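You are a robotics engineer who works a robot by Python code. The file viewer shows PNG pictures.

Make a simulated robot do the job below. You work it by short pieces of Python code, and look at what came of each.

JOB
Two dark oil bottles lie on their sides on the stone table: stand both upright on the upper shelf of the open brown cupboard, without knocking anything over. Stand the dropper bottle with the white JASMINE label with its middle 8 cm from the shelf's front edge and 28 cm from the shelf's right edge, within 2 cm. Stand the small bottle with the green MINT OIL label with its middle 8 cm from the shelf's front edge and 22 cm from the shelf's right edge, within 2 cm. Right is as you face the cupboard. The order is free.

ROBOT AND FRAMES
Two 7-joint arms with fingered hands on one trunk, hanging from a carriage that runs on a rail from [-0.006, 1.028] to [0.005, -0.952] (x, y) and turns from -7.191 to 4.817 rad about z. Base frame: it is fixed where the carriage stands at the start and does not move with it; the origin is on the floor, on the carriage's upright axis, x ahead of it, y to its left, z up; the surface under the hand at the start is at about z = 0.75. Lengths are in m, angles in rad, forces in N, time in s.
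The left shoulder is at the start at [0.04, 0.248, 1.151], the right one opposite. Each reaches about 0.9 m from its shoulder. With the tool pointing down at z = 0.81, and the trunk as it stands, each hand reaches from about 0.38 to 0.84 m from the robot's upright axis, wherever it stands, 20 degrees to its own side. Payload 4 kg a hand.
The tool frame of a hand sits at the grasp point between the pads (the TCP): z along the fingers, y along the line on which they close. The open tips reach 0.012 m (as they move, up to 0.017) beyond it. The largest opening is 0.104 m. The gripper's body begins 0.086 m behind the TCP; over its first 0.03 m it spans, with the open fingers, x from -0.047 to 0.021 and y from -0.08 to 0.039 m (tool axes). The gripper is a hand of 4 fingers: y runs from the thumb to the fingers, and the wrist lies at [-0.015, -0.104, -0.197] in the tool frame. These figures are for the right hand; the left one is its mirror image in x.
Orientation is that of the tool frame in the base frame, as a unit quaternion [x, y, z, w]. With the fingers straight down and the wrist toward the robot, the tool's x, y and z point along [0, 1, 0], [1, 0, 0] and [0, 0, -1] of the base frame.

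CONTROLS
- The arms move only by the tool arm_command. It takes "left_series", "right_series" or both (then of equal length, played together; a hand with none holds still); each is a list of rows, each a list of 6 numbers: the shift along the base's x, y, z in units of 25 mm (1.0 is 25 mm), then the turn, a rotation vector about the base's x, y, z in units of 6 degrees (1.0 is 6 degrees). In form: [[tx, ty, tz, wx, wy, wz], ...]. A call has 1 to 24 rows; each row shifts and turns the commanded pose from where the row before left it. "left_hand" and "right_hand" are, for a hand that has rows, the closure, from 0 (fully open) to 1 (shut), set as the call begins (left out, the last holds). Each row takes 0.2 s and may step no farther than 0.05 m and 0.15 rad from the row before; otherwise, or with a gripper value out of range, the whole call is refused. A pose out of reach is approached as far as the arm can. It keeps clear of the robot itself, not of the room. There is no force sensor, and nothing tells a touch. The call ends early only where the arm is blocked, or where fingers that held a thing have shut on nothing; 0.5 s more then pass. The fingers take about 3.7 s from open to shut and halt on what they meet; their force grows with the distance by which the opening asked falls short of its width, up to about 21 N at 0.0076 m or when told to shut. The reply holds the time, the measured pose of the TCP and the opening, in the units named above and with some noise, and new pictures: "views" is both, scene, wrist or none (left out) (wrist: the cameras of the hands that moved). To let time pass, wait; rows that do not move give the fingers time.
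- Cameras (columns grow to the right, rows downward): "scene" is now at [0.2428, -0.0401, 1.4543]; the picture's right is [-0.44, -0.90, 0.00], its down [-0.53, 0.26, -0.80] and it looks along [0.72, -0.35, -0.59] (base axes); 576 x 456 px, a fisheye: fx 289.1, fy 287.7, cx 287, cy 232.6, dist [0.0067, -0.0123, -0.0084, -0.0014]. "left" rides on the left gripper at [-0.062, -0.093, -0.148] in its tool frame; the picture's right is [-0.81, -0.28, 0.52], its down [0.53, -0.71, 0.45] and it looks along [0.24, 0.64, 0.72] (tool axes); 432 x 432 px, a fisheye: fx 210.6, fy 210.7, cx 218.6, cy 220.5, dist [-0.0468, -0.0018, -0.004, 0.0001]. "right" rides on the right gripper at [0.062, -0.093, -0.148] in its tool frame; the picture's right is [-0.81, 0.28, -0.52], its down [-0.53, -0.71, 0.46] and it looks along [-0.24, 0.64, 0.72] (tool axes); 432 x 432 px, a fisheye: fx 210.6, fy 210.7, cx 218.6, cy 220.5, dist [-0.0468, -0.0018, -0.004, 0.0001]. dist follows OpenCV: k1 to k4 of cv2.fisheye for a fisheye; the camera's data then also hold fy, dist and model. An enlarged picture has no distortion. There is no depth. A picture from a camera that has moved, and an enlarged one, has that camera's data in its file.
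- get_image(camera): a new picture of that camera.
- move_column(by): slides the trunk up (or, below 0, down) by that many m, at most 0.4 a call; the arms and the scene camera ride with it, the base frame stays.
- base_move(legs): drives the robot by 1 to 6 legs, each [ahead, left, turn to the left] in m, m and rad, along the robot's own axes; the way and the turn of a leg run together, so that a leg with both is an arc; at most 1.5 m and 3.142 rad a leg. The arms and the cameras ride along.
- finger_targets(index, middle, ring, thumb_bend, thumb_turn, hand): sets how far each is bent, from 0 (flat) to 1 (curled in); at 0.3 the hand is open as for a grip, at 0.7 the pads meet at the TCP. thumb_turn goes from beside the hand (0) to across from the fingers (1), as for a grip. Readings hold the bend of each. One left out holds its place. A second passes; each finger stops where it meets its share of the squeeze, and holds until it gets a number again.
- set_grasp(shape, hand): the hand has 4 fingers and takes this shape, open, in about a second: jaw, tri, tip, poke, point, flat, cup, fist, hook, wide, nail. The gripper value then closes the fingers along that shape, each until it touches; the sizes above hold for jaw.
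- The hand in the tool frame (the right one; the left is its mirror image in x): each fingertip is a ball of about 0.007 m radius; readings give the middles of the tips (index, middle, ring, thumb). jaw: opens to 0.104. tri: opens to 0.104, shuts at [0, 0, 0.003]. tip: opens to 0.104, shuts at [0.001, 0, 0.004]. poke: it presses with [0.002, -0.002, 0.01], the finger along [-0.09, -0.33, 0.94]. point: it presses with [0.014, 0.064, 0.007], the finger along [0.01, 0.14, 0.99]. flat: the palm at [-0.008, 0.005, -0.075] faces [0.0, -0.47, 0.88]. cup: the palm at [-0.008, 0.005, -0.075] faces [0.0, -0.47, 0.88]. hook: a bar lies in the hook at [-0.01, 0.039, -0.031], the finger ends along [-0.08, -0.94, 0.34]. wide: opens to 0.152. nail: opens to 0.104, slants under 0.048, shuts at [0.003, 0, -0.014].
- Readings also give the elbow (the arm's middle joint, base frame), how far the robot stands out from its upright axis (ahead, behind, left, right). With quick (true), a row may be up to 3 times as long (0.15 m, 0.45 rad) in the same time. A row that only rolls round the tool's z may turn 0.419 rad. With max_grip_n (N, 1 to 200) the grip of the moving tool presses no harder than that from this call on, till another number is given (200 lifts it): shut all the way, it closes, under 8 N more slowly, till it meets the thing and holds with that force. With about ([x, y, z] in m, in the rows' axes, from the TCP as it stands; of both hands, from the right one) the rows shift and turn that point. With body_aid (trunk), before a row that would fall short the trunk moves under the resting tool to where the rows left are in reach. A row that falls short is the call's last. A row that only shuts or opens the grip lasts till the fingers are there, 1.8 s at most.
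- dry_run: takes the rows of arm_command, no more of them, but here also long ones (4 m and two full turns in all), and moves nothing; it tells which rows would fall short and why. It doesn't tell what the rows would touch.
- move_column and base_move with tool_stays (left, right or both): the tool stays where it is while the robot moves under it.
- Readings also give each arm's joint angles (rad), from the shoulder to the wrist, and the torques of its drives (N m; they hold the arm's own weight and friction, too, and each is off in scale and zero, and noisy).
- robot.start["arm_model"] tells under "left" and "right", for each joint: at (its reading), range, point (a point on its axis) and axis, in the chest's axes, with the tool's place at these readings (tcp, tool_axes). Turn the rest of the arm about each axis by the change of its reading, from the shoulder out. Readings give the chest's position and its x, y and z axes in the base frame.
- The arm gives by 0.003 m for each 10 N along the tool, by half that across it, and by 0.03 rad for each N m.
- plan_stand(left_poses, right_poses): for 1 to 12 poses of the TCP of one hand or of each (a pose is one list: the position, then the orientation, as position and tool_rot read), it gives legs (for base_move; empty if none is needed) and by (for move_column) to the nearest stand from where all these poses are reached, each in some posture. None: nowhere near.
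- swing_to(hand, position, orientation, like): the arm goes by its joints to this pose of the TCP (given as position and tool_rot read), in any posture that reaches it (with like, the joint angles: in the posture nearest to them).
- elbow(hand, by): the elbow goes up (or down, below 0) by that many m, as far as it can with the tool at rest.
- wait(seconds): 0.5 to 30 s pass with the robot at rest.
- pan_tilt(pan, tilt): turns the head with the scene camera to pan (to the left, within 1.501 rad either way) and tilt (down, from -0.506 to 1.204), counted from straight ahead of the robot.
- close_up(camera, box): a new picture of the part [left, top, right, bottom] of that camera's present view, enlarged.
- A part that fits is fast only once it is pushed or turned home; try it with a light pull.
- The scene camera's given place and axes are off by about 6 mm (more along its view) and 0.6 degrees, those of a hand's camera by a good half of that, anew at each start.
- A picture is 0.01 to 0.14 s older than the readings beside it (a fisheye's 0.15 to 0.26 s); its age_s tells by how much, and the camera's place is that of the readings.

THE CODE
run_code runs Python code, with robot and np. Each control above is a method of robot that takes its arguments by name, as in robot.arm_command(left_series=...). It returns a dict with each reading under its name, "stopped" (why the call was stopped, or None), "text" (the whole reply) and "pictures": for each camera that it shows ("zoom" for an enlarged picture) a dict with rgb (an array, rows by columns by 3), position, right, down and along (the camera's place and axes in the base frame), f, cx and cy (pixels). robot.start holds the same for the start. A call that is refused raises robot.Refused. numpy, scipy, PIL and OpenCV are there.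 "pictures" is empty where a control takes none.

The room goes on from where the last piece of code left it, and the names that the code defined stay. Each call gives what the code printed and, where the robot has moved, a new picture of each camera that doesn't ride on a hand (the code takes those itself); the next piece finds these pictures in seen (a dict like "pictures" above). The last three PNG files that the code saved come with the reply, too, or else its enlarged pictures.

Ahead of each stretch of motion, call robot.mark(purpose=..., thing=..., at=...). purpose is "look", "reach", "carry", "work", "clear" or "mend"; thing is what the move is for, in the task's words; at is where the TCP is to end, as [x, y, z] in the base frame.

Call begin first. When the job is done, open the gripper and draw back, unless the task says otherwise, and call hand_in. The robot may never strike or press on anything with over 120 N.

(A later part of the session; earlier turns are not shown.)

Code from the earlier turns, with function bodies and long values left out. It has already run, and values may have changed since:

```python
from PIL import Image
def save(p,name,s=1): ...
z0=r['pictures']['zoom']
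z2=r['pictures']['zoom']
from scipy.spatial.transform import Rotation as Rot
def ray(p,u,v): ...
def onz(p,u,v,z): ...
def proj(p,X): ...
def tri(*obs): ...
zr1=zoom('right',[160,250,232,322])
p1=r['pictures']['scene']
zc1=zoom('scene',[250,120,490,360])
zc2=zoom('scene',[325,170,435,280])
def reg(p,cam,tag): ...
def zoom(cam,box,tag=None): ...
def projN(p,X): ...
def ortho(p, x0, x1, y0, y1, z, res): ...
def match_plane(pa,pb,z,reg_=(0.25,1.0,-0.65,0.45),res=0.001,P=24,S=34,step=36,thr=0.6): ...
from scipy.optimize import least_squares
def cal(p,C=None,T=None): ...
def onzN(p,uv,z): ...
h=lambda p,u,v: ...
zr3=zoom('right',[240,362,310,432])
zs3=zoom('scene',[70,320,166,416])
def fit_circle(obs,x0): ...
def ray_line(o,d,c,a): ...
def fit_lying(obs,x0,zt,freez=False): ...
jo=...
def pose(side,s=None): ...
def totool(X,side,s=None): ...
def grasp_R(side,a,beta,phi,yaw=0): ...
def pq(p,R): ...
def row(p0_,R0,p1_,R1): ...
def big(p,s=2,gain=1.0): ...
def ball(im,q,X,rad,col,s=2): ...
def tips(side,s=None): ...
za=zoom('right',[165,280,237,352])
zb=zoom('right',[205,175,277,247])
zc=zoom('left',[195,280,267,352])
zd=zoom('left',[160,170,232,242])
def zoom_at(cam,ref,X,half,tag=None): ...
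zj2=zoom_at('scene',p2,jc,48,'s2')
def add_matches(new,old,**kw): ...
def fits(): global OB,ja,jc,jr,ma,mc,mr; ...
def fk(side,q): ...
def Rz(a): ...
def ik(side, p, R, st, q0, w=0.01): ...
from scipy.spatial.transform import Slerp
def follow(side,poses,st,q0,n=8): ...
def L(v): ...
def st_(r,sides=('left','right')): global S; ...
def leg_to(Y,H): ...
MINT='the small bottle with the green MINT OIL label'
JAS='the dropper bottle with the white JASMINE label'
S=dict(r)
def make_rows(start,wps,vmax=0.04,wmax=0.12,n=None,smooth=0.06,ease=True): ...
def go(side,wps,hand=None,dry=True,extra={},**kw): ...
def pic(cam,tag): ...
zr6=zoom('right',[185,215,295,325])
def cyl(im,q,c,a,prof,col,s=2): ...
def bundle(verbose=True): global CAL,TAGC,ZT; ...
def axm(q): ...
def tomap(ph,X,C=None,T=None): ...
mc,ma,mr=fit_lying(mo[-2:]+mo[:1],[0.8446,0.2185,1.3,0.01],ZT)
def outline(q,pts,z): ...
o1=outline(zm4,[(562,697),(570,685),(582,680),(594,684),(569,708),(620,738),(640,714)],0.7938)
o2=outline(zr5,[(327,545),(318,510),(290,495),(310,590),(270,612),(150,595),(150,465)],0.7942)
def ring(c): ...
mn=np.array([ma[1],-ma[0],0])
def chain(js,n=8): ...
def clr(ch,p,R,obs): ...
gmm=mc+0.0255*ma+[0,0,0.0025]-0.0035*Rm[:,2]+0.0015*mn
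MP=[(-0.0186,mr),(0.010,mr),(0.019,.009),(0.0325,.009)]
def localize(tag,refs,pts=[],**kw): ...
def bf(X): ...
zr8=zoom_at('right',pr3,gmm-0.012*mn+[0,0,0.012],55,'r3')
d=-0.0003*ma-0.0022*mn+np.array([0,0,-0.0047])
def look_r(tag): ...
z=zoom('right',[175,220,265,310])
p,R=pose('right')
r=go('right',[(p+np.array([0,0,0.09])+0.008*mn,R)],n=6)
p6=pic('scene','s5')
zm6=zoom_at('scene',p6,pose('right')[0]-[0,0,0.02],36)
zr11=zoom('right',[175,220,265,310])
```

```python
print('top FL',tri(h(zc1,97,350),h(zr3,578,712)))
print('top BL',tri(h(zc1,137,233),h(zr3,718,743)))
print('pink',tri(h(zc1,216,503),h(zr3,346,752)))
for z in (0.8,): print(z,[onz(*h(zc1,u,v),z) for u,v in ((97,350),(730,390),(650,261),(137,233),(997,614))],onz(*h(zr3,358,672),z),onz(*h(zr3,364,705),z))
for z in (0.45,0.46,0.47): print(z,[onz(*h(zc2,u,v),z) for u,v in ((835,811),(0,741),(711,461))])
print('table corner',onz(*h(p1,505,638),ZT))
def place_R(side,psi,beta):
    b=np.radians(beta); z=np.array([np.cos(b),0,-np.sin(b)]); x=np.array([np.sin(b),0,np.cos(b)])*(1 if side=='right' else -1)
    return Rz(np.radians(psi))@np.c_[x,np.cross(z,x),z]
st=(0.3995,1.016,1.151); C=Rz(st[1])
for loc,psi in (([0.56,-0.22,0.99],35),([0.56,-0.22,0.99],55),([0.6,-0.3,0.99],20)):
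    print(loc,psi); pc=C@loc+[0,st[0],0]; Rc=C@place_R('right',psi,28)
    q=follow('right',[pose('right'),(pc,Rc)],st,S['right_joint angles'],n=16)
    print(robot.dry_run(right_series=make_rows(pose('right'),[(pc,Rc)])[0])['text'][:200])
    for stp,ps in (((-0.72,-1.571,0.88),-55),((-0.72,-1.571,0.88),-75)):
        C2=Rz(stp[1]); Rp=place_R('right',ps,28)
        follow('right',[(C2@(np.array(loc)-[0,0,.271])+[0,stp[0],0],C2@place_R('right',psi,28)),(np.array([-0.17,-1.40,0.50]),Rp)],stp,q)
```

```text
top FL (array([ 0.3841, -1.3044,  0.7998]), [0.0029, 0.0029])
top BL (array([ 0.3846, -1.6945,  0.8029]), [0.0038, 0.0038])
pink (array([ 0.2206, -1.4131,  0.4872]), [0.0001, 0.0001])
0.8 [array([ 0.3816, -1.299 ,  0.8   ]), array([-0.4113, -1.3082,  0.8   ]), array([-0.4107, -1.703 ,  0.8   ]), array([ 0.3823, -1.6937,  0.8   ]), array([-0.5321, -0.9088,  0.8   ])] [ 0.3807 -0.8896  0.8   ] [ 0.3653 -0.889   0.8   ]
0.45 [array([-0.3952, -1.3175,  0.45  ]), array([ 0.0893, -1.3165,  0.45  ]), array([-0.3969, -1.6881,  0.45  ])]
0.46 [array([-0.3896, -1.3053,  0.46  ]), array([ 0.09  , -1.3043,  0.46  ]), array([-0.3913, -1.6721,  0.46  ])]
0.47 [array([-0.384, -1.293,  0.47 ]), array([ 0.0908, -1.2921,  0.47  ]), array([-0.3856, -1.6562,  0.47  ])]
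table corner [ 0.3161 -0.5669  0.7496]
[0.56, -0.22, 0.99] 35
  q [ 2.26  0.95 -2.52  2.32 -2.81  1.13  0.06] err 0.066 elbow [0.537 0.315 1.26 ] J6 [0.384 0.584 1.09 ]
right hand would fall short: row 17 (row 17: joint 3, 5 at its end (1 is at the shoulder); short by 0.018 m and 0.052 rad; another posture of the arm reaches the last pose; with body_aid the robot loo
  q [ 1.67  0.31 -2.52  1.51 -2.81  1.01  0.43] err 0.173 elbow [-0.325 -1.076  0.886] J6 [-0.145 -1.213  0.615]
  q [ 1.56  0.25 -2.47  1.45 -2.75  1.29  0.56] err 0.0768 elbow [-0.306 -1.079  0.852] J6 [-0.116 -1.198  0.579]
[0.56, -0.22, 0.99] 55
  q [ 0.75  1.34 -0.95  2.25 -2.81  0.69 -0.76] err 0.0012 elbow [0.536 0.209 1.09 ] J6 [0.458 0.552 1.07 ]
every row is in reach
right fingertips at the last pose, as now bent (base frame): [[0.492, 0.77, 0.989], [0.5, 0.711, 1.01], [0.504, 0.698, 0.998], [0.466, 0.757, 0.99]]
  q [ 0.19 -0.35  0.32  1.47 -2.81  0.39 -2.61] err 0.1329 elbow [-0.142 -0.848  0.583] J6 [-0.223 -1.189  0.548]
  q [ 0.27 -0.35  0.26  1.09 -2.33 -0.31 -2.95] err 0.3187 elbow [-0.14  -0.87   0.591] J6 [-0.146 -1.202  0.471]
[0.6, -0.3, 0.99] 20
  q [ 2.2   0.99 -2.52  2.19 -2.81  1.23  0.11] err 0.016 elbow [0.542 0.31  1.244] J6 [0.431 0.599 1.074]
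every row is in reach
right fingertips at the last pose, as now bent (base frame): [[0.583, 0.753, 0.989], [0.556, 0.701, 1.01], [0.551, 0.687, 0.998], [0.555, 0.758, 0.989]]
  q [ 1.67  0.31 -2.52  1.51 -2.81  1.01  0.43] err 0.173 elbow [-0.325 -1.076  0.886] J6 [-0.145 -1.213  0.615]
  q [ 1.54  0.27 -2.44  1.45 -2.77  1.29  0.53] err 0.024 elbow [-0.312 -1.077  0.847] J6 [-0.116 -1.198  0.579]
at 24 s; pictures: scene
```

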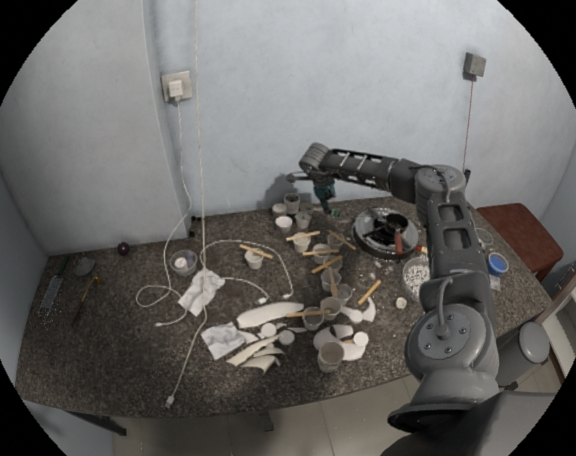

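```python
BOX={'top':([-0.412,-1.70,0.78],[0.383,-1.303,0.80]),'rw':([-0.412,-1.70,0],[-0.393,-1.303,0.8]),'lw':([0.363,-1.70,0],[0.383,-0.888,0.8]),
     'shelf':([-0.4,-1.7,0.435],[0.37,-1.314,0.453]),'table':([0.316,-0.567,0.6],[1.03,1.3,0.75])}
def sd(X,skip=()):
    d={k:np.linalg.norm(np.maximum(0,np.maximum(np.array(a)-X,X-np.array(b))),axis=1) for k,(a,b) in BOX.items() if k not in skip}
    A=np.array([-0.40,-1.30]);B=np.array([-0.525,-0.905]); t=np.clip((X[:,:2]-A)@(B-A)/((B-A)@(B-A)),0,1)
    d['rd']=np.hypot(np.maximum(0,np.linalg.norm(X[:,:2]-A-t[:,None]*(B-A),axis=1)-0.01),np.maximum(0,X[:,2]-0.8))
    return d
def armballs(side,q,st):
    C=Rz(st[1]); o=np.array([-0.0055*st[0],st[0],st[2]]); p,R,pts,ax=fk(side,q); pts=pts@C.T+o; p=C@p+o; R=C@R
    sg=1 if side=='right' else -1; T=lambda v:p+R@(np.array(v)*[sg,1,1])
    return np.r_[chain([[*pts[1],.075],[*pts[2],.06],[*(0.2*pts[2]+0.8*pts[3]),.055],[*pts[3],.07],[*pts[4],.05],[*pts[5],.055],[*T([-.015,-.055,-.13]),.04],[*T([-.012,.005,-.065]),.034]],5),[[*T([.062,-.093,-.148]),.022]]],p,R
def armclr(side,q,st):
    B,_,_=armballs(side,q,st); d=sd(B[:,:3]); k=min(d,key=lambda k:(d[k]-B[:,3]).min()); return round(float((d[k]-B[:,3]).min()),3),k
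def family(side,p,R,st,seeds):
    out=[]
    for q0 in seeds:
        q,e,pts,_=ik(side,p,R,st,np.array(q0,float),w=0.003)
        if e<0.002 and not any(np.abs(q-o[0]).max()<0.35 for o in out): out.append((q,pts))
    return out
seedsR=[[a,b,c,1.2,q5,q6,-3.8-q5+d] for a,b,c,d in ((0.4,0.2,-0.4,-1),(0.8,0.5,-1.2,-0.3),(1.2,0.5,-1.9,0.4)) for q5 in (-2.5,-1.5) for q6 in (0.5,-0.5)]
for stp in ((-0.70,-1.65,0.89),(-0.74,-1.65,1.0)):
  for ps in (-30,-45,-60):
    print('R',stp,ps)
    for q,pts in family('right',np.array([-0.173,-1.395,0.497]),place_R('right',ps,28),stp,seedsR): print('   ',np.round(q,2),np.round(pts[3],2),armclr('right',q,stp))
```

```text
R (-0.7, -1.65, 0.89) -30
    [ 0.41  0.25 -0.36  1.24 -2.38  0.41 -2.32] [-0.33 -0.87  0.61] (0.03, 'shelf')
    [ 0.64  0.53 -0.94  1.24 -2.81  0.21 -1.35] [-0.4  -0.9   0.67] (0.03, 'shelf')
    [ 1.12  0.63 -1.76  1.24 -0.68 -0.31 -2.87] [-0.43 -0.96  0.76] (-0.006, 'rd')
    [ 1.5   0.42 -2.48  1.24 -0.75 -0.55 -2.21] [-0.39 -1.01  0.84] (0.028, 'rd')
    [ 0.55  0.46 -0.76  1.24 -2.58  0.25 -1.74] [-0.39 -0.89  0.65] (0.03, 'shelf')
R (-0.7, -1.65, 0.89) -45
    [ 1.23  0.56 -1.96  1.34 -0.32 -0.69 -2.95] [-0.42 -0.98  0.78] (0.002, 'rd')
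    [ 1.54  0.34 -2.52  1.34 -0.23 -0.78 -2.48] [-0.36 -1.02  0.85] (0.03, 'shelf')
R (-0.7, -1.65, 0.89) -60
    [ 1.26  0.45 -2.01  1.35 -0.1  -1.   -2.95] [-0.39 -1.    0.78] (0.026, 'rd')
R (-0.74, -1.65, 1.0) -30
    [ 0.49  0.4  -0.85  1.01 -2.29 -0.02 -2.05] [-0.37 -0.91  0.74] (0.03, 'shelf')
    [ 0.59  0.47 -1.1   1.01 -1.58 -0.13 -2.56] [-0.38 -0.93  0.76] (0.03, 'shelf')
    [ 0.47  0.4  -0.83  1.01 -2.81 -0.02 -1.55] [-0.36 -0.91  0.74] (0.03, 'shelf')
    [ 1.    0.49 -1.94  1.01 -1.15 -0.46 -2.31] [-0.39 -1.    0.83] (0.023, 'rd')
R (-0.74, -1.65, 1.0) -45
    [ 0.21 -0.07 -0.06  1.12 -2.75  0.16 -2.35] [-0.23 -0.86  0.69] (0.03, 'shelf')
    [ 0.22 -0.22  0.17  1.12 -2.4   0.24 -2.95] [-0.19 -0.86  0.7 ] (0.03, 'shelf')
    [ 0.78  0.49 -1.54  1.12 -0.74 -0.59 -2.95] [-0.39 -0.96  0.79] (0.03, 'shelf')
    [ 1.1   0.41 -2.14  1.12 -0.55 -0.75 -2.59] [-0.37 -1.02  0.84] (0.03, 'shelf')
R (-0.74, -1.65, 1.0) -60
    [ 0.85  0.4  -1.7   1.12 -0.47 -0.92 -2.95] [-0.36 -0.98  0.79] (0.03, 'shelf')
at 24 s; pictures: none, as the robot has not moved
```

```python
for loc,psi,be in (([0.60,-0.24,0.98],45,55),([0.60,-0.28,0.98],40,50),([0.60,-0.24,0.98],55,50),([0.60,-0.32,0.98],35,50)):
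    print(loc,psi,be); pc=C@loc+[0,st[0],0]; Rc=C@place_R('right',psi,be)
    q=follow('right',[pose('right'),(pc,Rc)],st,S['right_joint angles'],n=16)
    for stp,ps in (((-0.70,-1.5,0.885),-30),):
        C2=Rz(stp[1]); Rp=place_R('right',ps,30)
        print('  clr',armclr('right',q,stp))
        q2=follow('right',[(C2@(np.array(loc)-[0,0,1.151-stp[2]])+[0,stp[0],0],C2@place_R('right',psi,be)),(np.array([-0.173,-1.395,0.50]),Rp)],stp,q)
        print('  clr',armclr('right',q2,stp))
```

```text
[0.6, -0.24, 0.98] 45 55
  q [ 1.07  1.06 -1.05  2.07 -2.5   1.32 -1.18] err 0.0001 elbow [0.547 0.303 1.077] J6 [0.447 0.637 1.133]
  clr (-0.059, 'rd')
  q [ 0.39  0.64 -0.61  1.44 -2.77  0.33 -1.5 ] err 0.0026 elbow [-0.411 -0.895  0.644] J6 [-0.275 -1.215  0.586]
  clr (0.031, 'rd')
[0.6, -0.28, 0.98] 40 50
  q [ 1.03  1.17 -1.05  2.1  -2.54  1.23 -1.06] err 0.0001 elbow [0.548 0.268 1.087] J6 [0.47  0.61  1.121]
  clr (-0.049, 'rd')
  q [ 0.36  0.61 -0.56  1.44 -2.73  0.35 -1.58] err 0.0036 elbow [-0.405 -0.892  0.638] J6 [-0.275 -1.215  0.586]
  clr (0.035, 'shelf')
[0.6, -0.24, 0.98] 55 50
  q [ 1.03  1.16 -1.05  2.06 -2.41  1.04 -1.3 ] err 0.0001 elbow [0.548 0.271 1.086] J6 [0.479 0.615 1.121]
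  clr (-0.05, 'rd')
  q [ 0.4   0.66 -0.65  1.44 -2.81  0.33 -1.43] err 0.0005 elbow [-0.416 -0.898  0.649] J6 [-0.275 -1.215  0.586]
  clr (0.026, 'rd')
[0.6, -0.32, 0.98] 35 50
  q [ 1.02  1.23 -1.05  2.08 -2.54  1.23 -1.03] err 0.0 elbow [0.547 0.249 1.095] J6 [0.492 0.597 1.121]
  clr (-0.041, 'rd')
  q [ 0.35  0.59 -0.52  1.44 -2.7   0.36 -1.65] err 0.006 elbow [-0.4   -0.889  0.633] J6 [-0.275 -1.215  0.586]
  clr (0.035, 'shelf')
at 24 s; pictures: none, as the robot has not moved
```

```python
pc=C@np.array([0.62,-0.27,0.97])+[0,st[0],0]; Rc=C@place_R('right',55,50)
p,R=pose('right')
robot.mark(purpose='carry',thing=MINT,at=L(pc))
r=go('right',[(p+(pc-p)*0.3+[0,0,0.045],Slerp([0,1],Rot.from_matrix([R,Rc]))(0.3).as_matrix()),(pc,Rc)],vmax=0.038,wmax=0.13,smooth=0.12)
zr12=zoom('right',[175,220,265,310]); big(zr12,2,1.7).save('a.png')
cc_,_=fit_circle([(z2,[(506,340),(700,187),(917,365),(715,524),(560,450),(860,470),(850,240)]),(zs3,[(575,325),(765,156),(834,215),(630,377),(660,195),(760,325)]),(zr1,[(700,146),(541,330),(580,215),(570,470)]),(zj2,[(508,410),(575,358),(794,570),(725,617)])],[0.67,-0.35,0.82,0.045])
gel=OB['gel'][0]
jc,ja,jr=fit_lying(jo,[0.68,-0.30,-2.35,0.015],ZT); jn=np.array([-ja[1],ja[0],0])
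sb=np.mean([ray_line(*ray(*h(p,u,v)),jc,ja)[1] for p,u,v in ((z2,385,527),(zr1,388,188))]); jb=jc+sb*ja; print('base',jb,'cup',cc_,(cc_[:3]-jb)@ja,(cc_[:3]-jb)@jn)
mir=np.array([-1,1,1,1])
THL=chain([[0,-.028,.003,.0078],[0,-.036,-.015,.0105],[0,-.042,-.052,.012],[.003,-.038,-.08,.018]])*mir
IXL=chain([[0,.027,.004,.0073],[.002,.033,-.01,.009],[.006,.035,-.037,.01],[.01,.022,-.07,.014]])*mir
CUR=np.r_[chain([[-.012,.022,-.07,.012],[-.011,.022,-.035,.01],[-.009,0,-.033,.009]]),chain([[-.033,.018,-.07,.013],[-.03,.018,-.038,.01],[-.026,-.002,-.038,.009]])]*mir
def wall(c,r0): return np.r_[ring(c),ring([c[0],c[1],(c[2]+ZT)/2,(c[3]+r0)/2-0.001]),ring([c[0],c[1],ZT+0.004,r0])]
W1,W2=wall(cc_,0.032),wall(gel,0.035)
def rep(g,R): return np.round([clr(IXL,g,R,W1),clr(CUR,g,R,W1),clr(np.r_[THL,IXL],g,R,W2),((g+CUR[:,:3]@R.T)[:,2]-CUR[:,3]).min()-ZT,((g+THL[:,:3]@R.T)[:,2]-THL[:,3]).min()-ZT],4)
for hh in (0.008,0.011,0.014):
  for be,ph in ((-15,-5),(-25,-5),(-35,-5)):
    R=grasp_R('left',ja,be,ph); print(hh,be,ph,rep(jb+hh*ja-0.0035*R[:,2],R))
R=grasp_R('left',ja,30,-5); print('direct',rep(jb+0.034*ja-0.0035*R[:,2],R))
for ds,dn in ((-0.03,-0.03),(-0.04,-0.03),(-0.035,-0.04),(-0.05,-0.025)):
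    print(ds,dn,rep(jb+(0.034+ds)*ja+dn*jn-0.0035*R[:,2],R))
R1=grasp_R('left',ja,-28,-5); g1=jb+0.011*ja; R2=grasp_R('left',ja,30,-3); g2=jb-0.006*ja-0.035*jn
for stj in ((-0.30,-0.4,1.151),(-0.40,-0.2,1.151),(-0.25,-0.6,1.151),(-0.4,-0.5,1.151)):
    p0_,R0_,_,_=fk('left',S['left_joint angles']); Cj=Rz(stj[1]); print(stj,Cj@p0_+[0,stj[0],stj[2]])
    follow('left',[(Cj@p0_+[0,stj[0],stj[2]],Cj@R0_),(g1,R1),(g2,R2)],stj,S['left_joint angles'])
Image.fromarray(ortho(cal(z0),0.5,0.86,-0.44,-0.1,ZT,0.0004)[0]).save('b.png')
```

```text
t 28.3 stopped None base [-0.0054, 0.3995, 1.016] chest [-0.0025, 0.397, 1.1506]
right [0.5556, 0.7877, 0.9699] [0.515, 0.785, 0.19, -0.289] gap 0.013 bend [0.64, 0.99, 1.0, 0.65, 1.0] 
  tips [[-0.0001, 0.013, 0.0033], [-0.0078, -0.0033, -0.0565], [-0.025, -0.0055, -0.0627], [-0.0001, -0.016, 0.0025]] 
  q [1.021, 1.162, -1.042, 1.96, -2.37, 0.949, -1.382] elbow [0.5477, 0.2683, 1.0852] tau [14.78, 4.3, 8.11, 0.91, -0.44, -0.71, -0.01]
rows 19 err [-0.0005  0.0034 -0.0001] [0.4241 0.1437 0.2405]
c [ 0.6792 -0.2992  0.7646] a [-0.7134 -0.7007  0.    ] ang -135.51458616122883 r 0.015031198781117817 res 0.0008697019989142591
base [ 0.691  -0.2877  0.7646] cup [ 0.6818 -0.3639  0.7949  0.046 ] 0.06000998693620578 0.04793621246640375
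0.008 -15 -5 [0.0021 0.0227 0.0817 0.0388 0.0053]
0.008 -25 -5 [0.0064 0.0275 0.0846 0.0314 0.0052]
0.008 -35 -5 [0.0103 0.032  0.0854 0.0233 0.0052]
0.011 -15 -5 [-0.0006  0.02    0.0788  0.0388  0.0053]
0.011 -25 -5 [0.0035 0.0246 0.0817 0.0314 0.0052]
0.011 -35 -5 [0.0077 0.0292 0.0826 0.0233 0.0052]
0.014 -15 -5 [-0.0032  0.0173  0.0759  0.0388  0.0053]
0.014 -25 -5 [0.0008 0.0218 0.0788 0.0314 0.0052]
0.014 -35 -5 [0.005  0.0264 0.0799 0.0233 0.0052]
direct [-0.0004 -0.0021  0.0231  0.042   0.0052]
-0.03 -0.03 [0.0006 0.0211 0.0439 0.042  0.0052]
-0.04 -0.03 [0.006  0.0272 0.0516 0.042  0.0052]
-0.035 -0.04 [0.0108 0.0316 0.0494 0.042  0.0052]
-0.05 -0.025 [0.0095 0.0306 0.0593 0.042  0.0052]
(-0.3, -0.4, 1.151) [ 0.6361 -0.3178  0.9839]
  q [ 0.63  0.73 -0.62  1.22  1.59 -0.92 -0.32] err 0.0001 elbow [0.37  0.035 0.961] J6 [ 0.675 -0.137  0.922]
  q [ 0.53  0.83 -0.84  1.78  0.21 -1.06  0.34] err 0.0001 elbow [0.349 0.065 0.958] J6 [ 0.53  -0.237  0.937]
(-0.4, -0.2, 1.151) [ 0.627  -0.291   0.9839]
  q [ 0.78  0.56 -0.64  0.96  1.61 -1.11 -0.57] err 0.0001 elbow [ 0.336 -0.053  0.967] J6 [ 0.675 -0.137  0.922]
  q [ 0.56  0.77 -0.81  1.69  0.34 -0.92  0.08] err 0.0001 elbow [0.28  0.011 0.951] J6 [ 0.53  -0.237  0.937]
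(-0.25, -0.6, 1.151) [ 0.6199 -0.3938  0.9839]
  q [ 0.44  0.97 -0.57  1.41  1.66 -0.75 -0.18] err 0.0001 elbow [0.409 0.086 0.984] J6 [ 0.675 -0.137  0.922]
  q [ 0.41  0.98 -0.76  1.88  0.18 -1.13  0.52] err 0.0001 elbow [0.402 0.089 0.978] J6 [ 0.53  -0.237  0.937]
(-0.4, -0.5, 1.151) [ 0.6312 -0.4812  0.9839]
  q [ 0.34  1.07 -0.47  1.32  1.92 -0.88 -0.51] err 0.0001 elbow [0.361 0.003 1.001] J6 [ 0.675 -0.137  0.922]
  q [ 0.1   1.22 -0.52  1.95  0.29 -0.86  0.46] err 0.0001 elbow [0.335 0.042 1.028] J6 [ 0.53  -0.237  0.937]
at 28 s; pictures: scene, a.png, b.png
```

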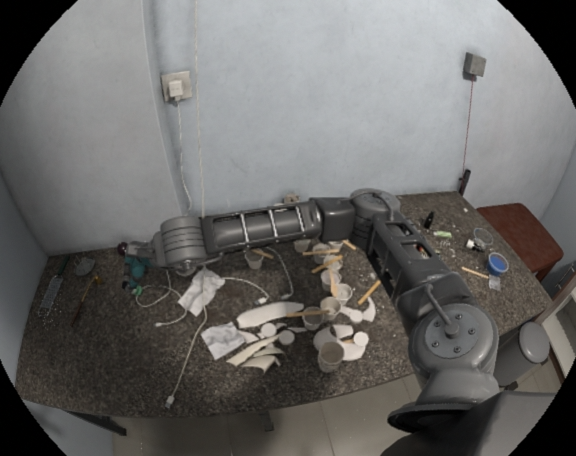

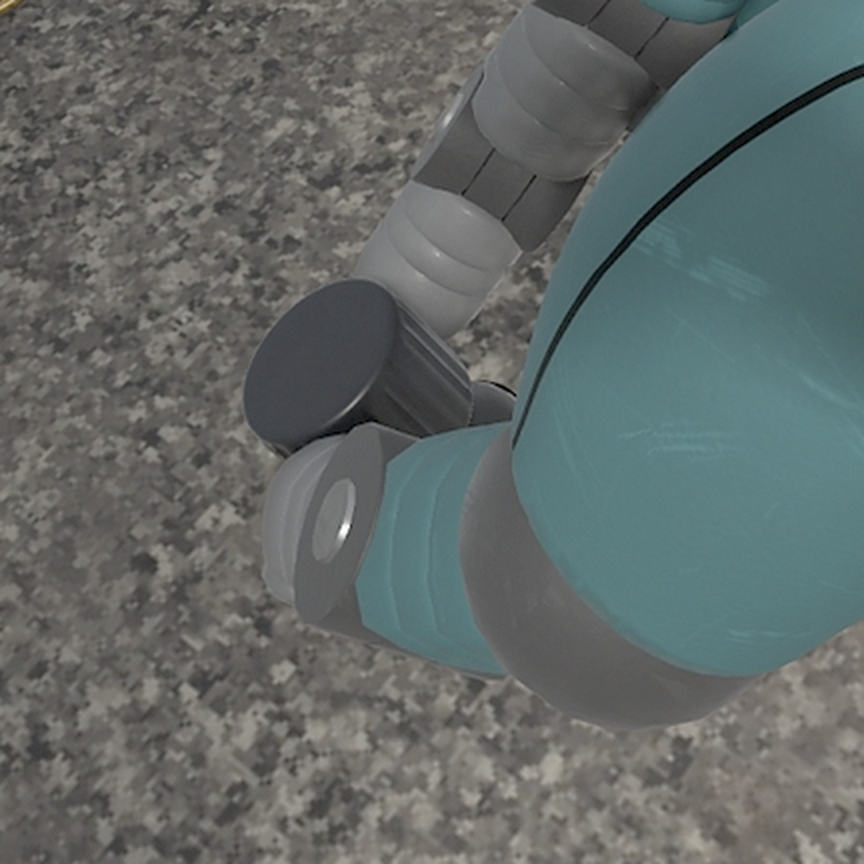

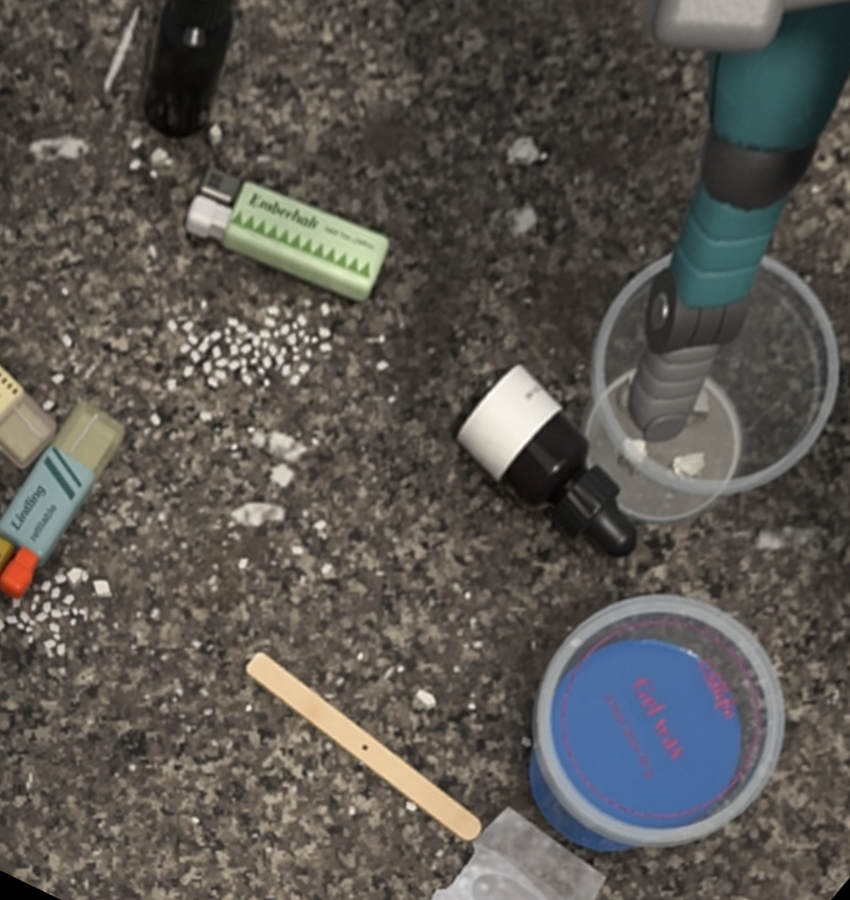

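```python
R1=grasp_R('left',ja,-32,-5); g1=jb+0.010*ja-0.0035*R1[:,2]
robot.mark(purpose='reach',thing=JAS,at=L(g1))
r=robot.set_grasp(shape='tip',hand='left'); S=dict(r)
r=robot.base_move(legs=[leg_to(-0.29,-0.38)]); st_(r)
r=robot.pan_tilt(pan=0.0,tilt=0.9); S=dict(r)
p7=r['pictures']['scene']; p7['cam']='scene'; p7['tag']='s7'; S7=dict(S)
zm7=zoom_at('scene',p7,pose('right')[0]-[0,0,0.02],36); zm7['tag']='s7'; big(zm7,2,1.5).save('c.png')
if r['stopped'] is None and abs(S['robot x, y, heading'][1]+0.29)<0.05:
    r=go('left',[(g1-0.08*R1[:,2]+[0,0,0.02],R1),(g1-0.038*R1[:,2],R1)],hand=0.59,vmax=0.03,wmax=0.1,smooth=0.1)
    pl1=pic('left','l1'); big(pl1,2,1.2).save('a.png')
    zl2=zoom_at('left',pl1,jb+0.02*ja+0.01*jn,60,'l1'); big(zl2,2,1.5).save('b.png')
```

```text
t 33.7 stopped None base [0.0043, -0.283, -0.356] chest [0.0003, -0.287, 1.1497]
left [0.6392, -0.2813, 0.9842] [0.823, 0.568, -0.001, 0.001] gap 0.1041 bend [0.3, 0.93, 0.95, 0.3, 0.97] 
  tips [[-0.0013, 0.0584, 0.0022], [0.0089, -0.0037, -0.0477], [0.0252, -0.0073, -0.0553], [0.0, -0.0606, 0.0023]] 
  q [1.031, 0.829, -0.817, 1.876, 0.838, -1.531, 0.766] elbow [0.4097, 0.0639, 1.0476] tau [16.82, 4.63, 8.96, 2.67, -0.68, 0.41, -0.04]
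right [0.4889, -0.7602, 0.9692] [0.897, 0.279, 0.328, -0.099] gap 0.0152 bend [0.64, 0.99, 1.0, 0.64, 1.0] 
  tips [[0.0012, 0.0146, 0.0039], [-0.008, -0.0038, -0.0573], [-0.025, -0.0055, -0.0627], [-0.0001, -0.0147, 0.0029]] 
  q [1.021, 1.162, -1.044, 1.962, -2.379, 0.953, -1.382] elbow [-0.0223, -0.8545, 1.0861] tau [15.63, 4.58, 8.35, 0.95, -0.36, -0.67, -0.11]
t 38.2 stopped None base [0.0043, -0.2831, -0.356] chest [0.0004, -0.2872, 1.1497]
left [0.6951, -0.2782, 0.8004] [0.894, 0.351, -0.238, 0.144] gap 0.0433 bend [0.54, 0.93, 0.95, 0.53, 1.0] 
  tips [[0.0004, 0.0284, 0.0038], [0.0089, -0.0037, -0.0477], [0.0252, -0.0073, -0.0553], [0.0005, -0.0295, 0.0038]] 
  q [0.719, 0.66, -0.585, 1.122, 1.613, -1.049, -0.349] elbow [0.3751, 0.0355, 0.9659] tau [17.43, 7.03, 6.9, 5.64, 0.27, 0.38, -0.07]
rows 11 err [-0.0023 -0.0011  0.0007] [-0.0856 -0.1804 -0.1226]
at 38 s; pictures: scene, c.png, a.png, b.png
```

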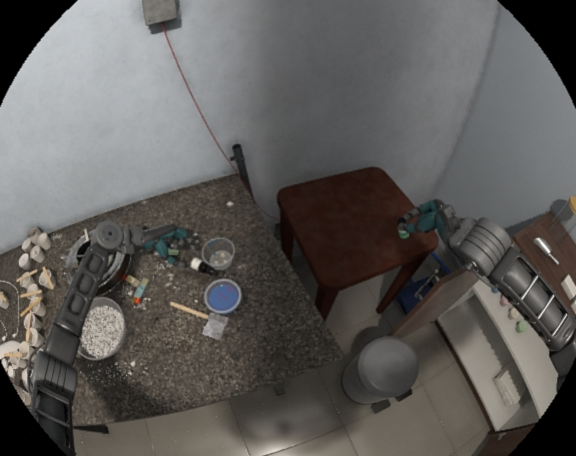

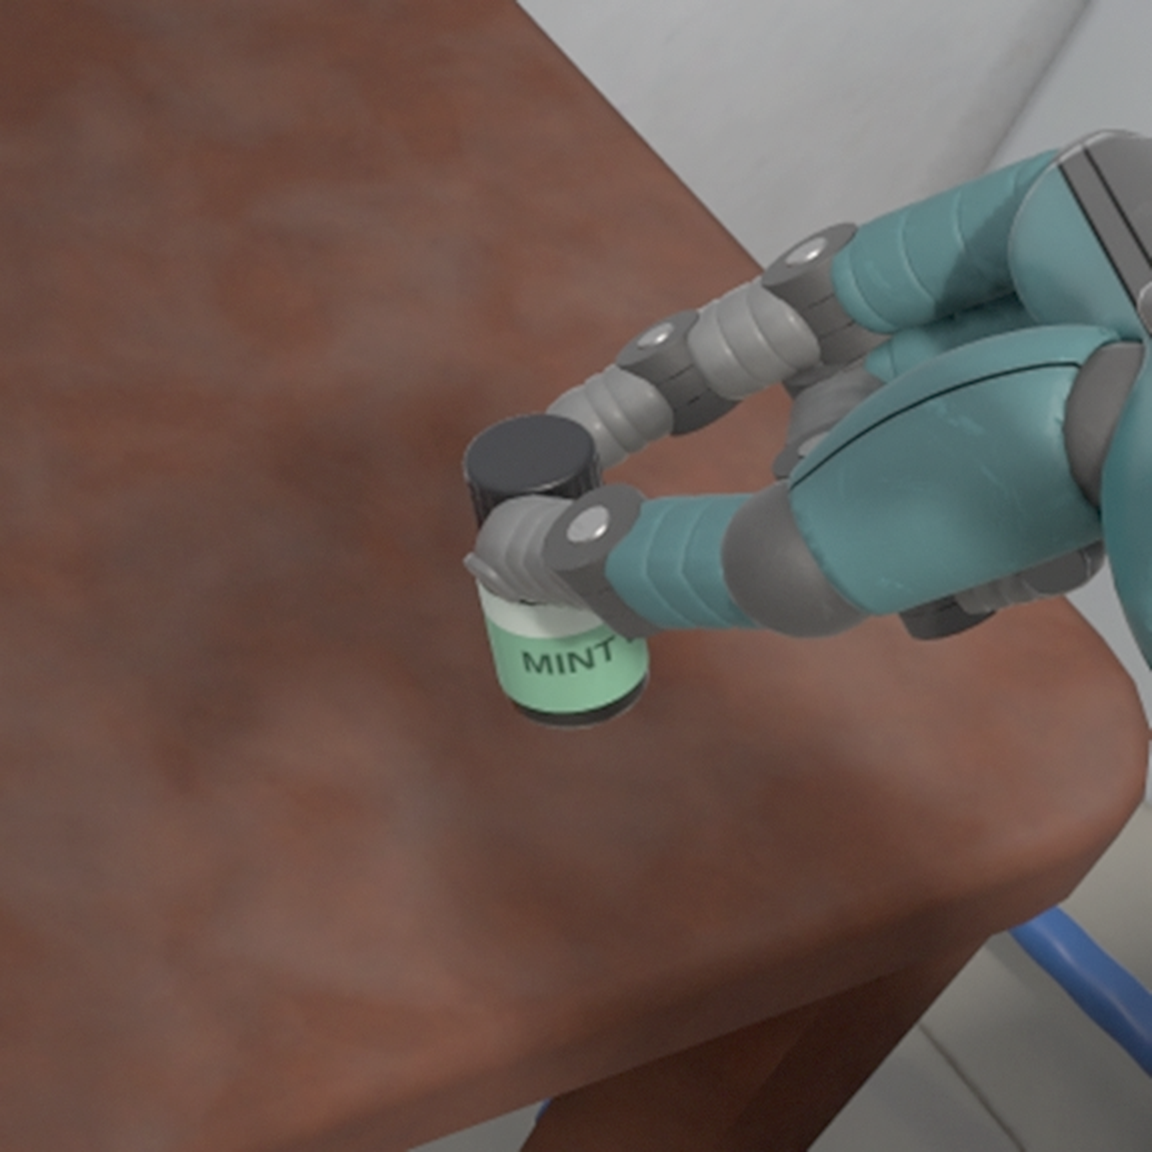

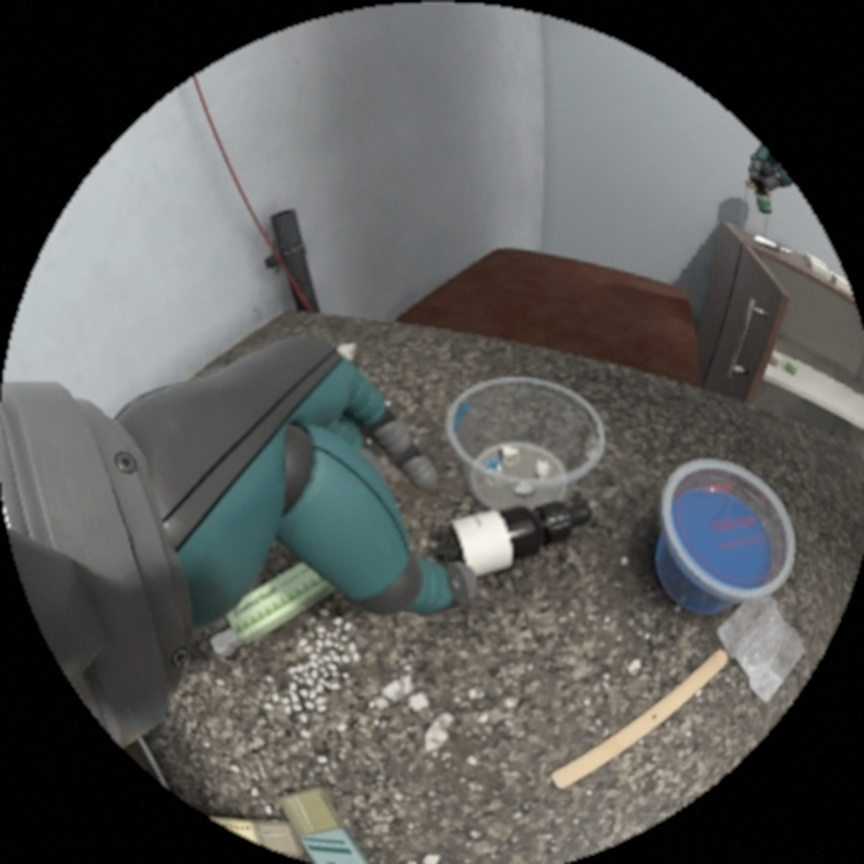

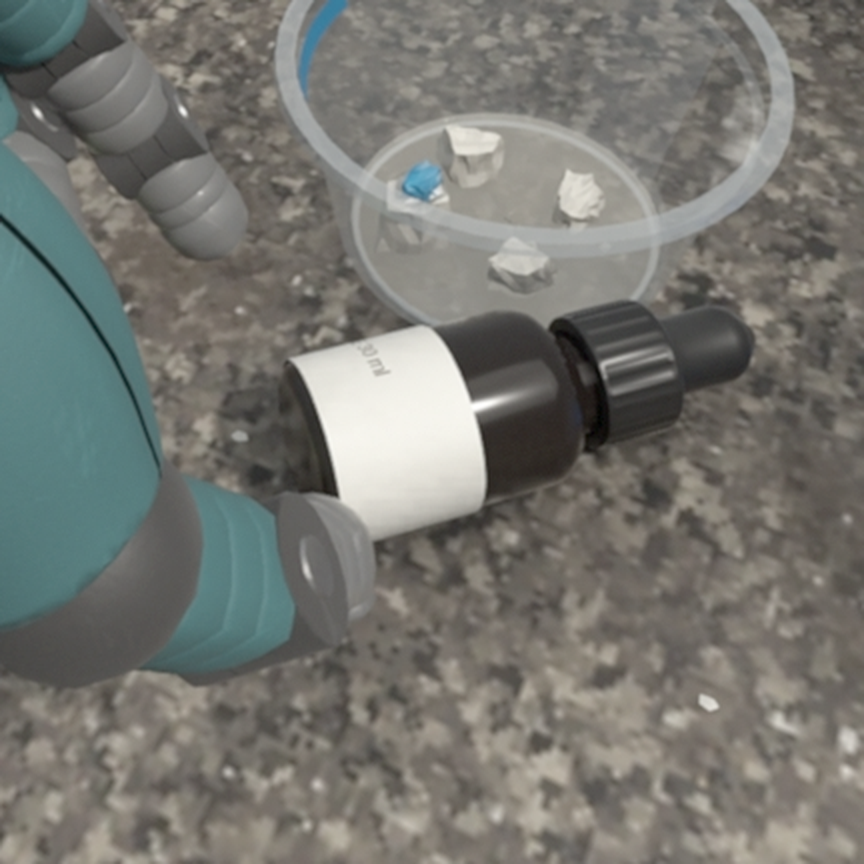

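```python
NOM={'left':(np.array([-0.062,-0.093,-0.148]),np.array([[-0.81,-0.275,0.516],[0.532,-0.713,0.456],[0.243,0.645,0.725]])),
     'right':(np.array([0.062,-0.093,-0.148]),np.array([[-0.81,0.275,-0.516],[-0.532,-0.713,0.456],[-0.243,0.645,0.725]]))}
MNT={}
def intool(p,c=None):
    side=p['cam']; q=dict(p); q['position']=NOM[side][0]; q['right'],q['down'],q['along']=NOM[side][1]
    return cal(q,{side:MNT[side] if c is None else c},{})
def fit_mount(side,an):
    def f(c):
        out=[c/np.array([.005]*3+[.002,.002,.003])]
        for p,u,v,X,sg in an:
            o,d=ray(intool(p,c),(u-.5)/2,(v-.5)/2); out.append(np.cross(np.array(X)-o,d)/sg)
        return np.concatenate(out)
    s=least_squares(f,np.zeros(6),x_scale=0.005); MNT[side]=s.x; print(side,s.x,s.cost)
ft=robot.start
fit_mount('right',[(zb,404,567,ft['right_fingertips'][1],.0007),(zb,261,468,ft['right_fingertips'][0],.0007),(za,402,468,[0,-.06,.002],.0012),(zr6,281,187,[0,.0236,.0041],.0007),(zr6,176,496,[-.0002,-.0247,.0028],.001),(zr8,437,188,[0,.0215,.0035],.0007),(zr8,336,471,[.0003,-.0227,.0025],.001)])
fit_mount('left',[(zd,445,618,ft['left_fingertips'][1],.0007),(zd,594,523,ft['left_fingertips'][0],.0007),(zc,497,468,[0,-.06,.002],.0012),(zl2,202,214,S['left_fingertips'][0],.0007),(zl2,315,553,S['left_fingertips'][3],.001)])
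def toolpose(p):
    a,b=intool(p),cal(p); R=axm(b).T@axm(a); return b['position']-R@a['position'],R
def jf(X): return np.round([(X-jb)@ja,(X-jb)@jn,X[2]-ZT],4)
JP=[(0,jr-.001),(0.002,jr),(0.0262,jr),(0.043,jr),(0.051,.011),(0.064,.011),(0.078,.0065)]
def look_l(tag,refs=('s0','r0','s2'),show=True):
    pr=pic('left',tag)
    z=zoom('left',[185,205,305,325],tag)
    for b in ([190,290,290,390],[260,250,350,340],[170,160,260,250],[90,320,190,420]): zoom('left',b,tag)
    localize(tag,refs,S=10,step=16,P=12,reg_=(0.45,0.95,-0.55,-0.08))
    p,R=toolpose(pr); print('true-read',p-pose('left')[0],np.degrees(Rot.from_matrix(R@pose('left')[1].T).as_rotvec()))
    T=p+np.array(S['left_fingertips'])[[0,3]]@R.T; print([jf(X) for X in T],jf(T.mean(0)))
    im=big(z,2,1.3); cyl(im,cal(z),jb,ja,JP,'red'); cyl(im,cal(z),cc_[:3],np.array([0,0,1.]),[(0,cc_[3])],'blue')
    for X in T: ball(im,cal(z),X,0.007,'yellow')
    if show: im.save('a.png')
    return z,p,R
zl3,pt,Rt=look_l('l1')
print('to go',g1-pt)
```

```text
right [ 0.0022 -0.0006 -0.0014  0.0002 -0.0013 -0.0003] 2.1493287995431576
left [ 0.0011  0.0011 -0.0003  0.0013 -0.0006 -0.0004] 1.3582276881931512
n 694 corr [ 0.0031  0.0035  0.0001  0.0011  0.0005 -0.0006] med 0.07993410949906926
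true-read [ 0.0004 -0.0018 -0.0016] [-0.1896 -0.2595 -0.1609]
[array([-0.0068,  0.0262,  0.0485]), array([-0.0072, -0.0314,  0.0429])] [-0.007  -0.0026  0.0457]
to go [-0.0105 -0.0132 -0.0312]
at 38 s; pictures: a.png
```

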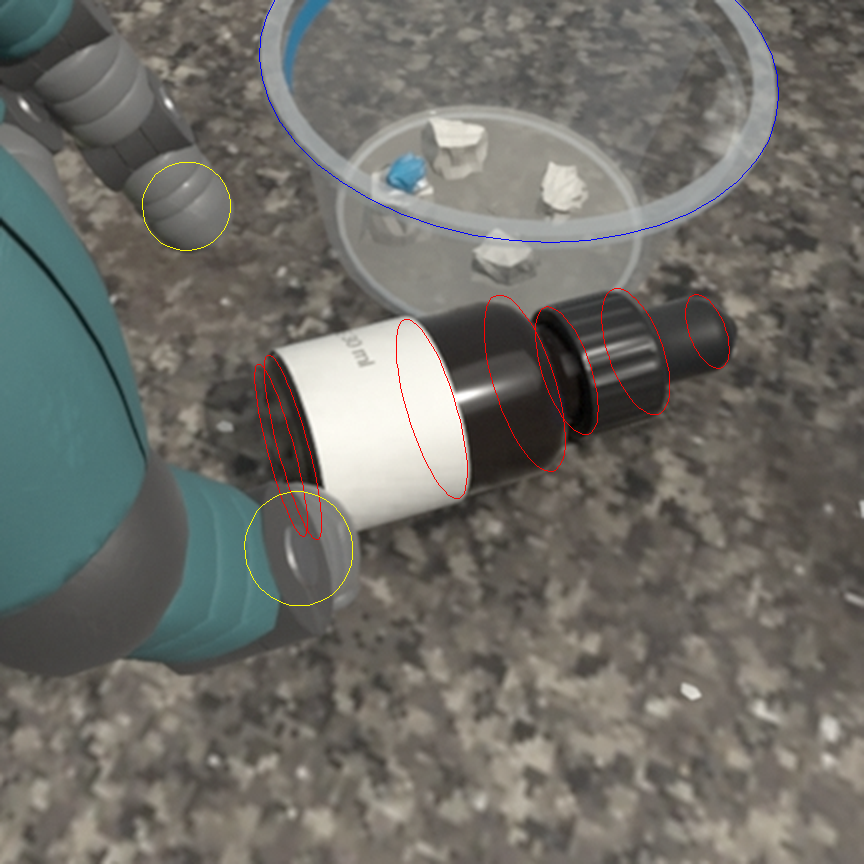

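```python
def rel(side,start,wps,hand=None,extra={},pad=0,**kw):
    rows,_=make_rows(start,wps,**kw); a={side+'_series':[[0]*6]*pad+rows,**extra}
    if hand is not None: a[side+'_hand']=hand
    r=robot.arm_command(**a); st_(r,[side]); return r
rel('left',(pt,Rt),[(g1+0.0005*ja-0.001*jn,Rt)],n=4)
z_,pt,Rt=look_l('l2',('l1','r0'))
e=g1-pt; print(e)
if np.linalg.norm(e)<0.003:
    r=robot.arm_command(left_series=[[0]*6],left_hand=1.0,max_grip_n=10); st_(r,['left'])
    z_,pt,Rt=look_l('l3',('l1','r0'))
```

```text
t 39.5 stopped None base [0.0043, -0.2831, -0.356] chest [0.0006, -0.2873, 1.1495]
left [0.6844, -0.2904, 0.7683] [0.894, 0.351, -0.238, 0.144] gap 0.0433 bend [0.54, 0.93, 0.95, 0.53, 1.0] 
  tips [[0.0004, 0.0284, 0.0038], [0.0089, -0.0037, -0.0477], [0.0252, -0.0073, -0.0553], [0.0005, -0.0295, 0.0038]] 
  q [0.688, 0.641, -0.625, 1.112, 1.625, -0.984, -0.377] elbow [0.3697, 0.0317, 0.9576] tau [18.22, 7.34, 7.02, 5.76, 0.29, 0.29, -0.02]
n 381 corr [ 0.0029  0.0018  0.0004  0.0019  0.0012 -0.0007] med 0.1224725416422223
true-read [-0.0003 -0.0019 -0.0013] [-0.1485 -0.2873 -0.1118]
[array([0.0099, 0.0271, 0.0167]), array([ 0.0095, -0.0306,  0.0111])] [ 0.0097 -0.0018  0.0139]
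[ 0.0009 -0.0009  0.0006]
t 41.3 stopped None base [0.0043, -0.2831, -0.356] chest [0.0005, -0.2872, 1.1496]
left [0.6846, -0.2903, 0.7688] [0.894, 0.351, -0.238, 0.144] gap 0.0252 bend [0.6, 0.96, 0.98, 0.61, 1.0] 
  tips [[-0.001, 0.0191, 0.0047], [0.009, -0.0041, -0.0511], [0.0252, -0.0063, -0.06], [0.0007, -0.0197, 0.0024]] 
  q [0.689, 0.641, -0.623, 1.112, 1.625, -0.986, -0.375] elbow [0.3712, 0.0283, 0.9569] tau [17.49, 7.4, 6.65, 5.47, 0.28, 0.19, -0.06]
n 383 corr [ 0.0025  0.0005  0.0013  0.0018  0.001  -0.0007] med 0.10360702945533887
true-read [ 0.0001 -0.0018 -0.0012] [-0.1081 -0.3681 -0.0834]
[array([0.011 , 0.018 , 0.0164]), array([ 0.0082, -0.0207,  0.0138])] [ 0.0096 -0.0013  0.0151]
at 41 s; pictures: scene, a.png
```

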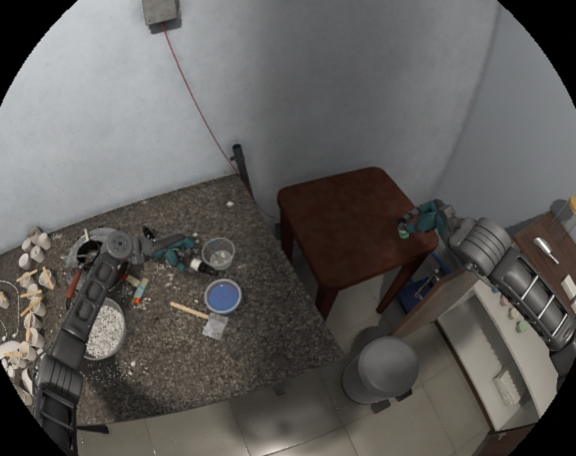

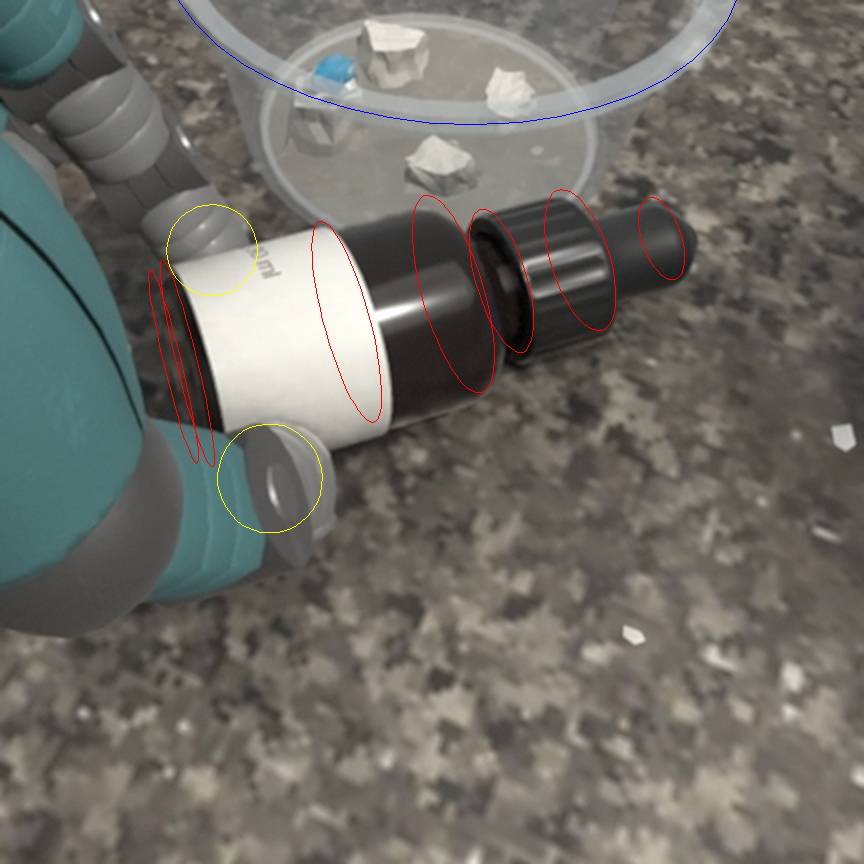

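```python
dv=-0.040*ja-0.048*jn
for be in (30,38,45):
    R=grasp_R('left',ja,be,-3); print(be,rep(jb+0.034*ja+dv-0.0035*R[:,2],R))
seedsL=[[a,b,c,1.2,q5,q6,q7] for a,b,c in ((0.4,0.2,-0.4),(0.8,0.5,-1.2)) for q5,q7 in ((0.5,0.5),(-0.5,1.8),(-1.5,2.5)) for q6 in (-0.5,)]
for stp in ((-0.70,-1.6,0.885),(-0.73,-1.7,0.885)):
  for ps in (-125,-145):
   for be in (30,40):
    print('L',stp,ps,be)
    for q,pts in family('left',np.array([-0.113,-1.395,0.487]),place_R('left',ps,be),stp,seedsL): print('   ',np.round(q,2),np.round(pts[3],2),armclr('left',q,stp))
robot.mark(purpose='carry',thing=JAS,at=L(pt+dv))
rel('left',(pt,Rt),[(pt+0.25*dv+[0,0,0.002],Rt),(pt+0.75*dv+[0,0,0.002],Rt),(pt+dv,Rt)],n=6)
jb0=jb.copy(); jb=jb0+dv
z_,pt,Rt=look_l('l4',('l1','r0'))
```

```text
30 [0.019  0.0392 0.0527 0.0421 0.0062]
38 [0.0162 0.035  0.0431 0.0403 0.0062]
45 [0.0141 0.0312 0.0343 0.0382 0.0061]
L (-0.7, -1.6, 0.885) -125 30
    [ 0.6  -0.26 -0.77  0.84 -0.89 -0.89  2.62] [ 0.14 -0.94  0.64] (0.022, 'shelf')
    [ 0.75 -0.16 -1.12  0.84 -0.59 -1.    2.77] [ 0.17 -0.97  0.66] (0.022, 'shelf')
L (-0.7, -1.6, 0.885) -125 40
    [ 0.65 -0.31 -0.71  0.82 -0.75 -0.98  2.37] [ 0.13 -0.94  0.66] (0.033, 'shelf')
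    [ 0.8  -0.19 -1.09  0.82 -0.41 -1.08  2.54] [ 0.16 -0.98  0.68] (0.033, 'shelf')
L (-0.7, -1.6, 0.885) -145 30
    [ 0.42 -0.35 -0.27  1.01 -0.66 -0.4   1.75] [ 0.13 -0.89  0.62] (0.022, 'shelf')
    [ 0.52 -0.15 -0.63  1.01 -0.6  -0.53  2.12] [ 0.18 -0.92  0.62] (0.022, 'shelf')
    [ 0.69  0.   -1.02  1.01 -0.47 -0.64  2.45] [ 0.22 -0.96  0.64] (0.022, 'shelf')
L (-0.7, -1.6, 0.885) -145 40
    [ 0.48 -0.35 -0.32  1.01 -0.6  -0.61  1.64] [ 0.13 -0.91  0.63] (0.033, 'shelf')
    [ 0.64 -0.1  -0.82  1.01 -0.36 -0.75  2.04] [ 0.19 -0.95  0.64] (0.033, 'shelf')
L (-0.73, -1.7, 0.885) -125 30
    [ 0.41 -0.18 -0.64  1.13 -0.96 -0.95  2.5 ] [ 0.15 -0.94  0.6 ] (0.022, 'shelf')
    [ 0.59 -0.01 -1.    1.13 -0.66 -1.12  2.69] [ 0.19 -0.99  0.63] (0.022, 'shelf')
L (-0.73, -1.7, 0.885) -125 40
    [ 0.45 -0.23 -0.6   1.13 -0.83 -1.06  2.26] [ 0.14 -0.95  0.61] (0.033, 'shelf')
    [ 0.64 -0.04 -0.97  1.13 -0.51 -1.22  2.47] [ 0.18 -1.    0.64] (0.033, 'shelf')
L (-0.73, -1.7, 0.885) -145 30
    [ 0.23 -0.35 -0.18  1.28 -0.61 -0.45  1.59] [ 0.12 -0.89  0.6 ] (0.022, 'shelf')
    [ 0.39  0.   -0.65  1.28 -0.58 -0.66  2.16] [ 0.21 -0.94  0.59] (0.022, 'shelf')
    [ 0.59  0.18 -1.02  1.28 -0.47 -0.78  2.48] [ 0.25 -1.    0.63] (0.022, 'shelf')
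L (-0.73, -1.7, 0.885) -145 40
    [ 0.29 -0.35 -0.22  1.28 -0.61 -0.66  1.51] [ 0.11 -0.9   0.6 ] (0.033, 'shelf')
    [ 0.46 -0.01 -0.68  1.28 -0.43 -0.84  1.96] [ 0.2  -0.96  0.6 ] (0.033, 'shelf')
t 42.9 stopped None base [0.0043, -0.2831, -0.356] chest [0.0005, -0.2872, 1.1496]
left [0.6801, -0.2289, 0.769] [0.895, 0.35, -0.237, 0.144] gap 0.025 bend [0.6, 1.0, 1.0, 0.61, 1.0] 
  tips [[0.0007, 0.0184, 0.0038], [0.0073, -0.0029, -0.0577], [0.0246, -0.0045, -0.0651], [0.0007, -0.0197, 0.0024]] 
  q [0.606, 0.744, -0.546, 1.155, 1.698, -1.033, -0.45] elbow [0.3561, 0.0644, 0.9574] tau [16.3, 8.82, 7.14, 4.87, 0.32, 0.16, -0.09]
n 296 corr [ 0.0046  0.0043  0.0008  0.002  -0.0006  0.0005] med 0.16341127289771665
true-read [-0.0003 -0.0023 -0.0009] [-0.2776 -0.1186 -0.0372]
[array([0.0099, 0.0185, 0.0168]), array([ 0.009 , -0.0195,  0.0143])] [ 0.0095 -0.0005  0.0155]
at 43 s; pictures: scene, a.png
```

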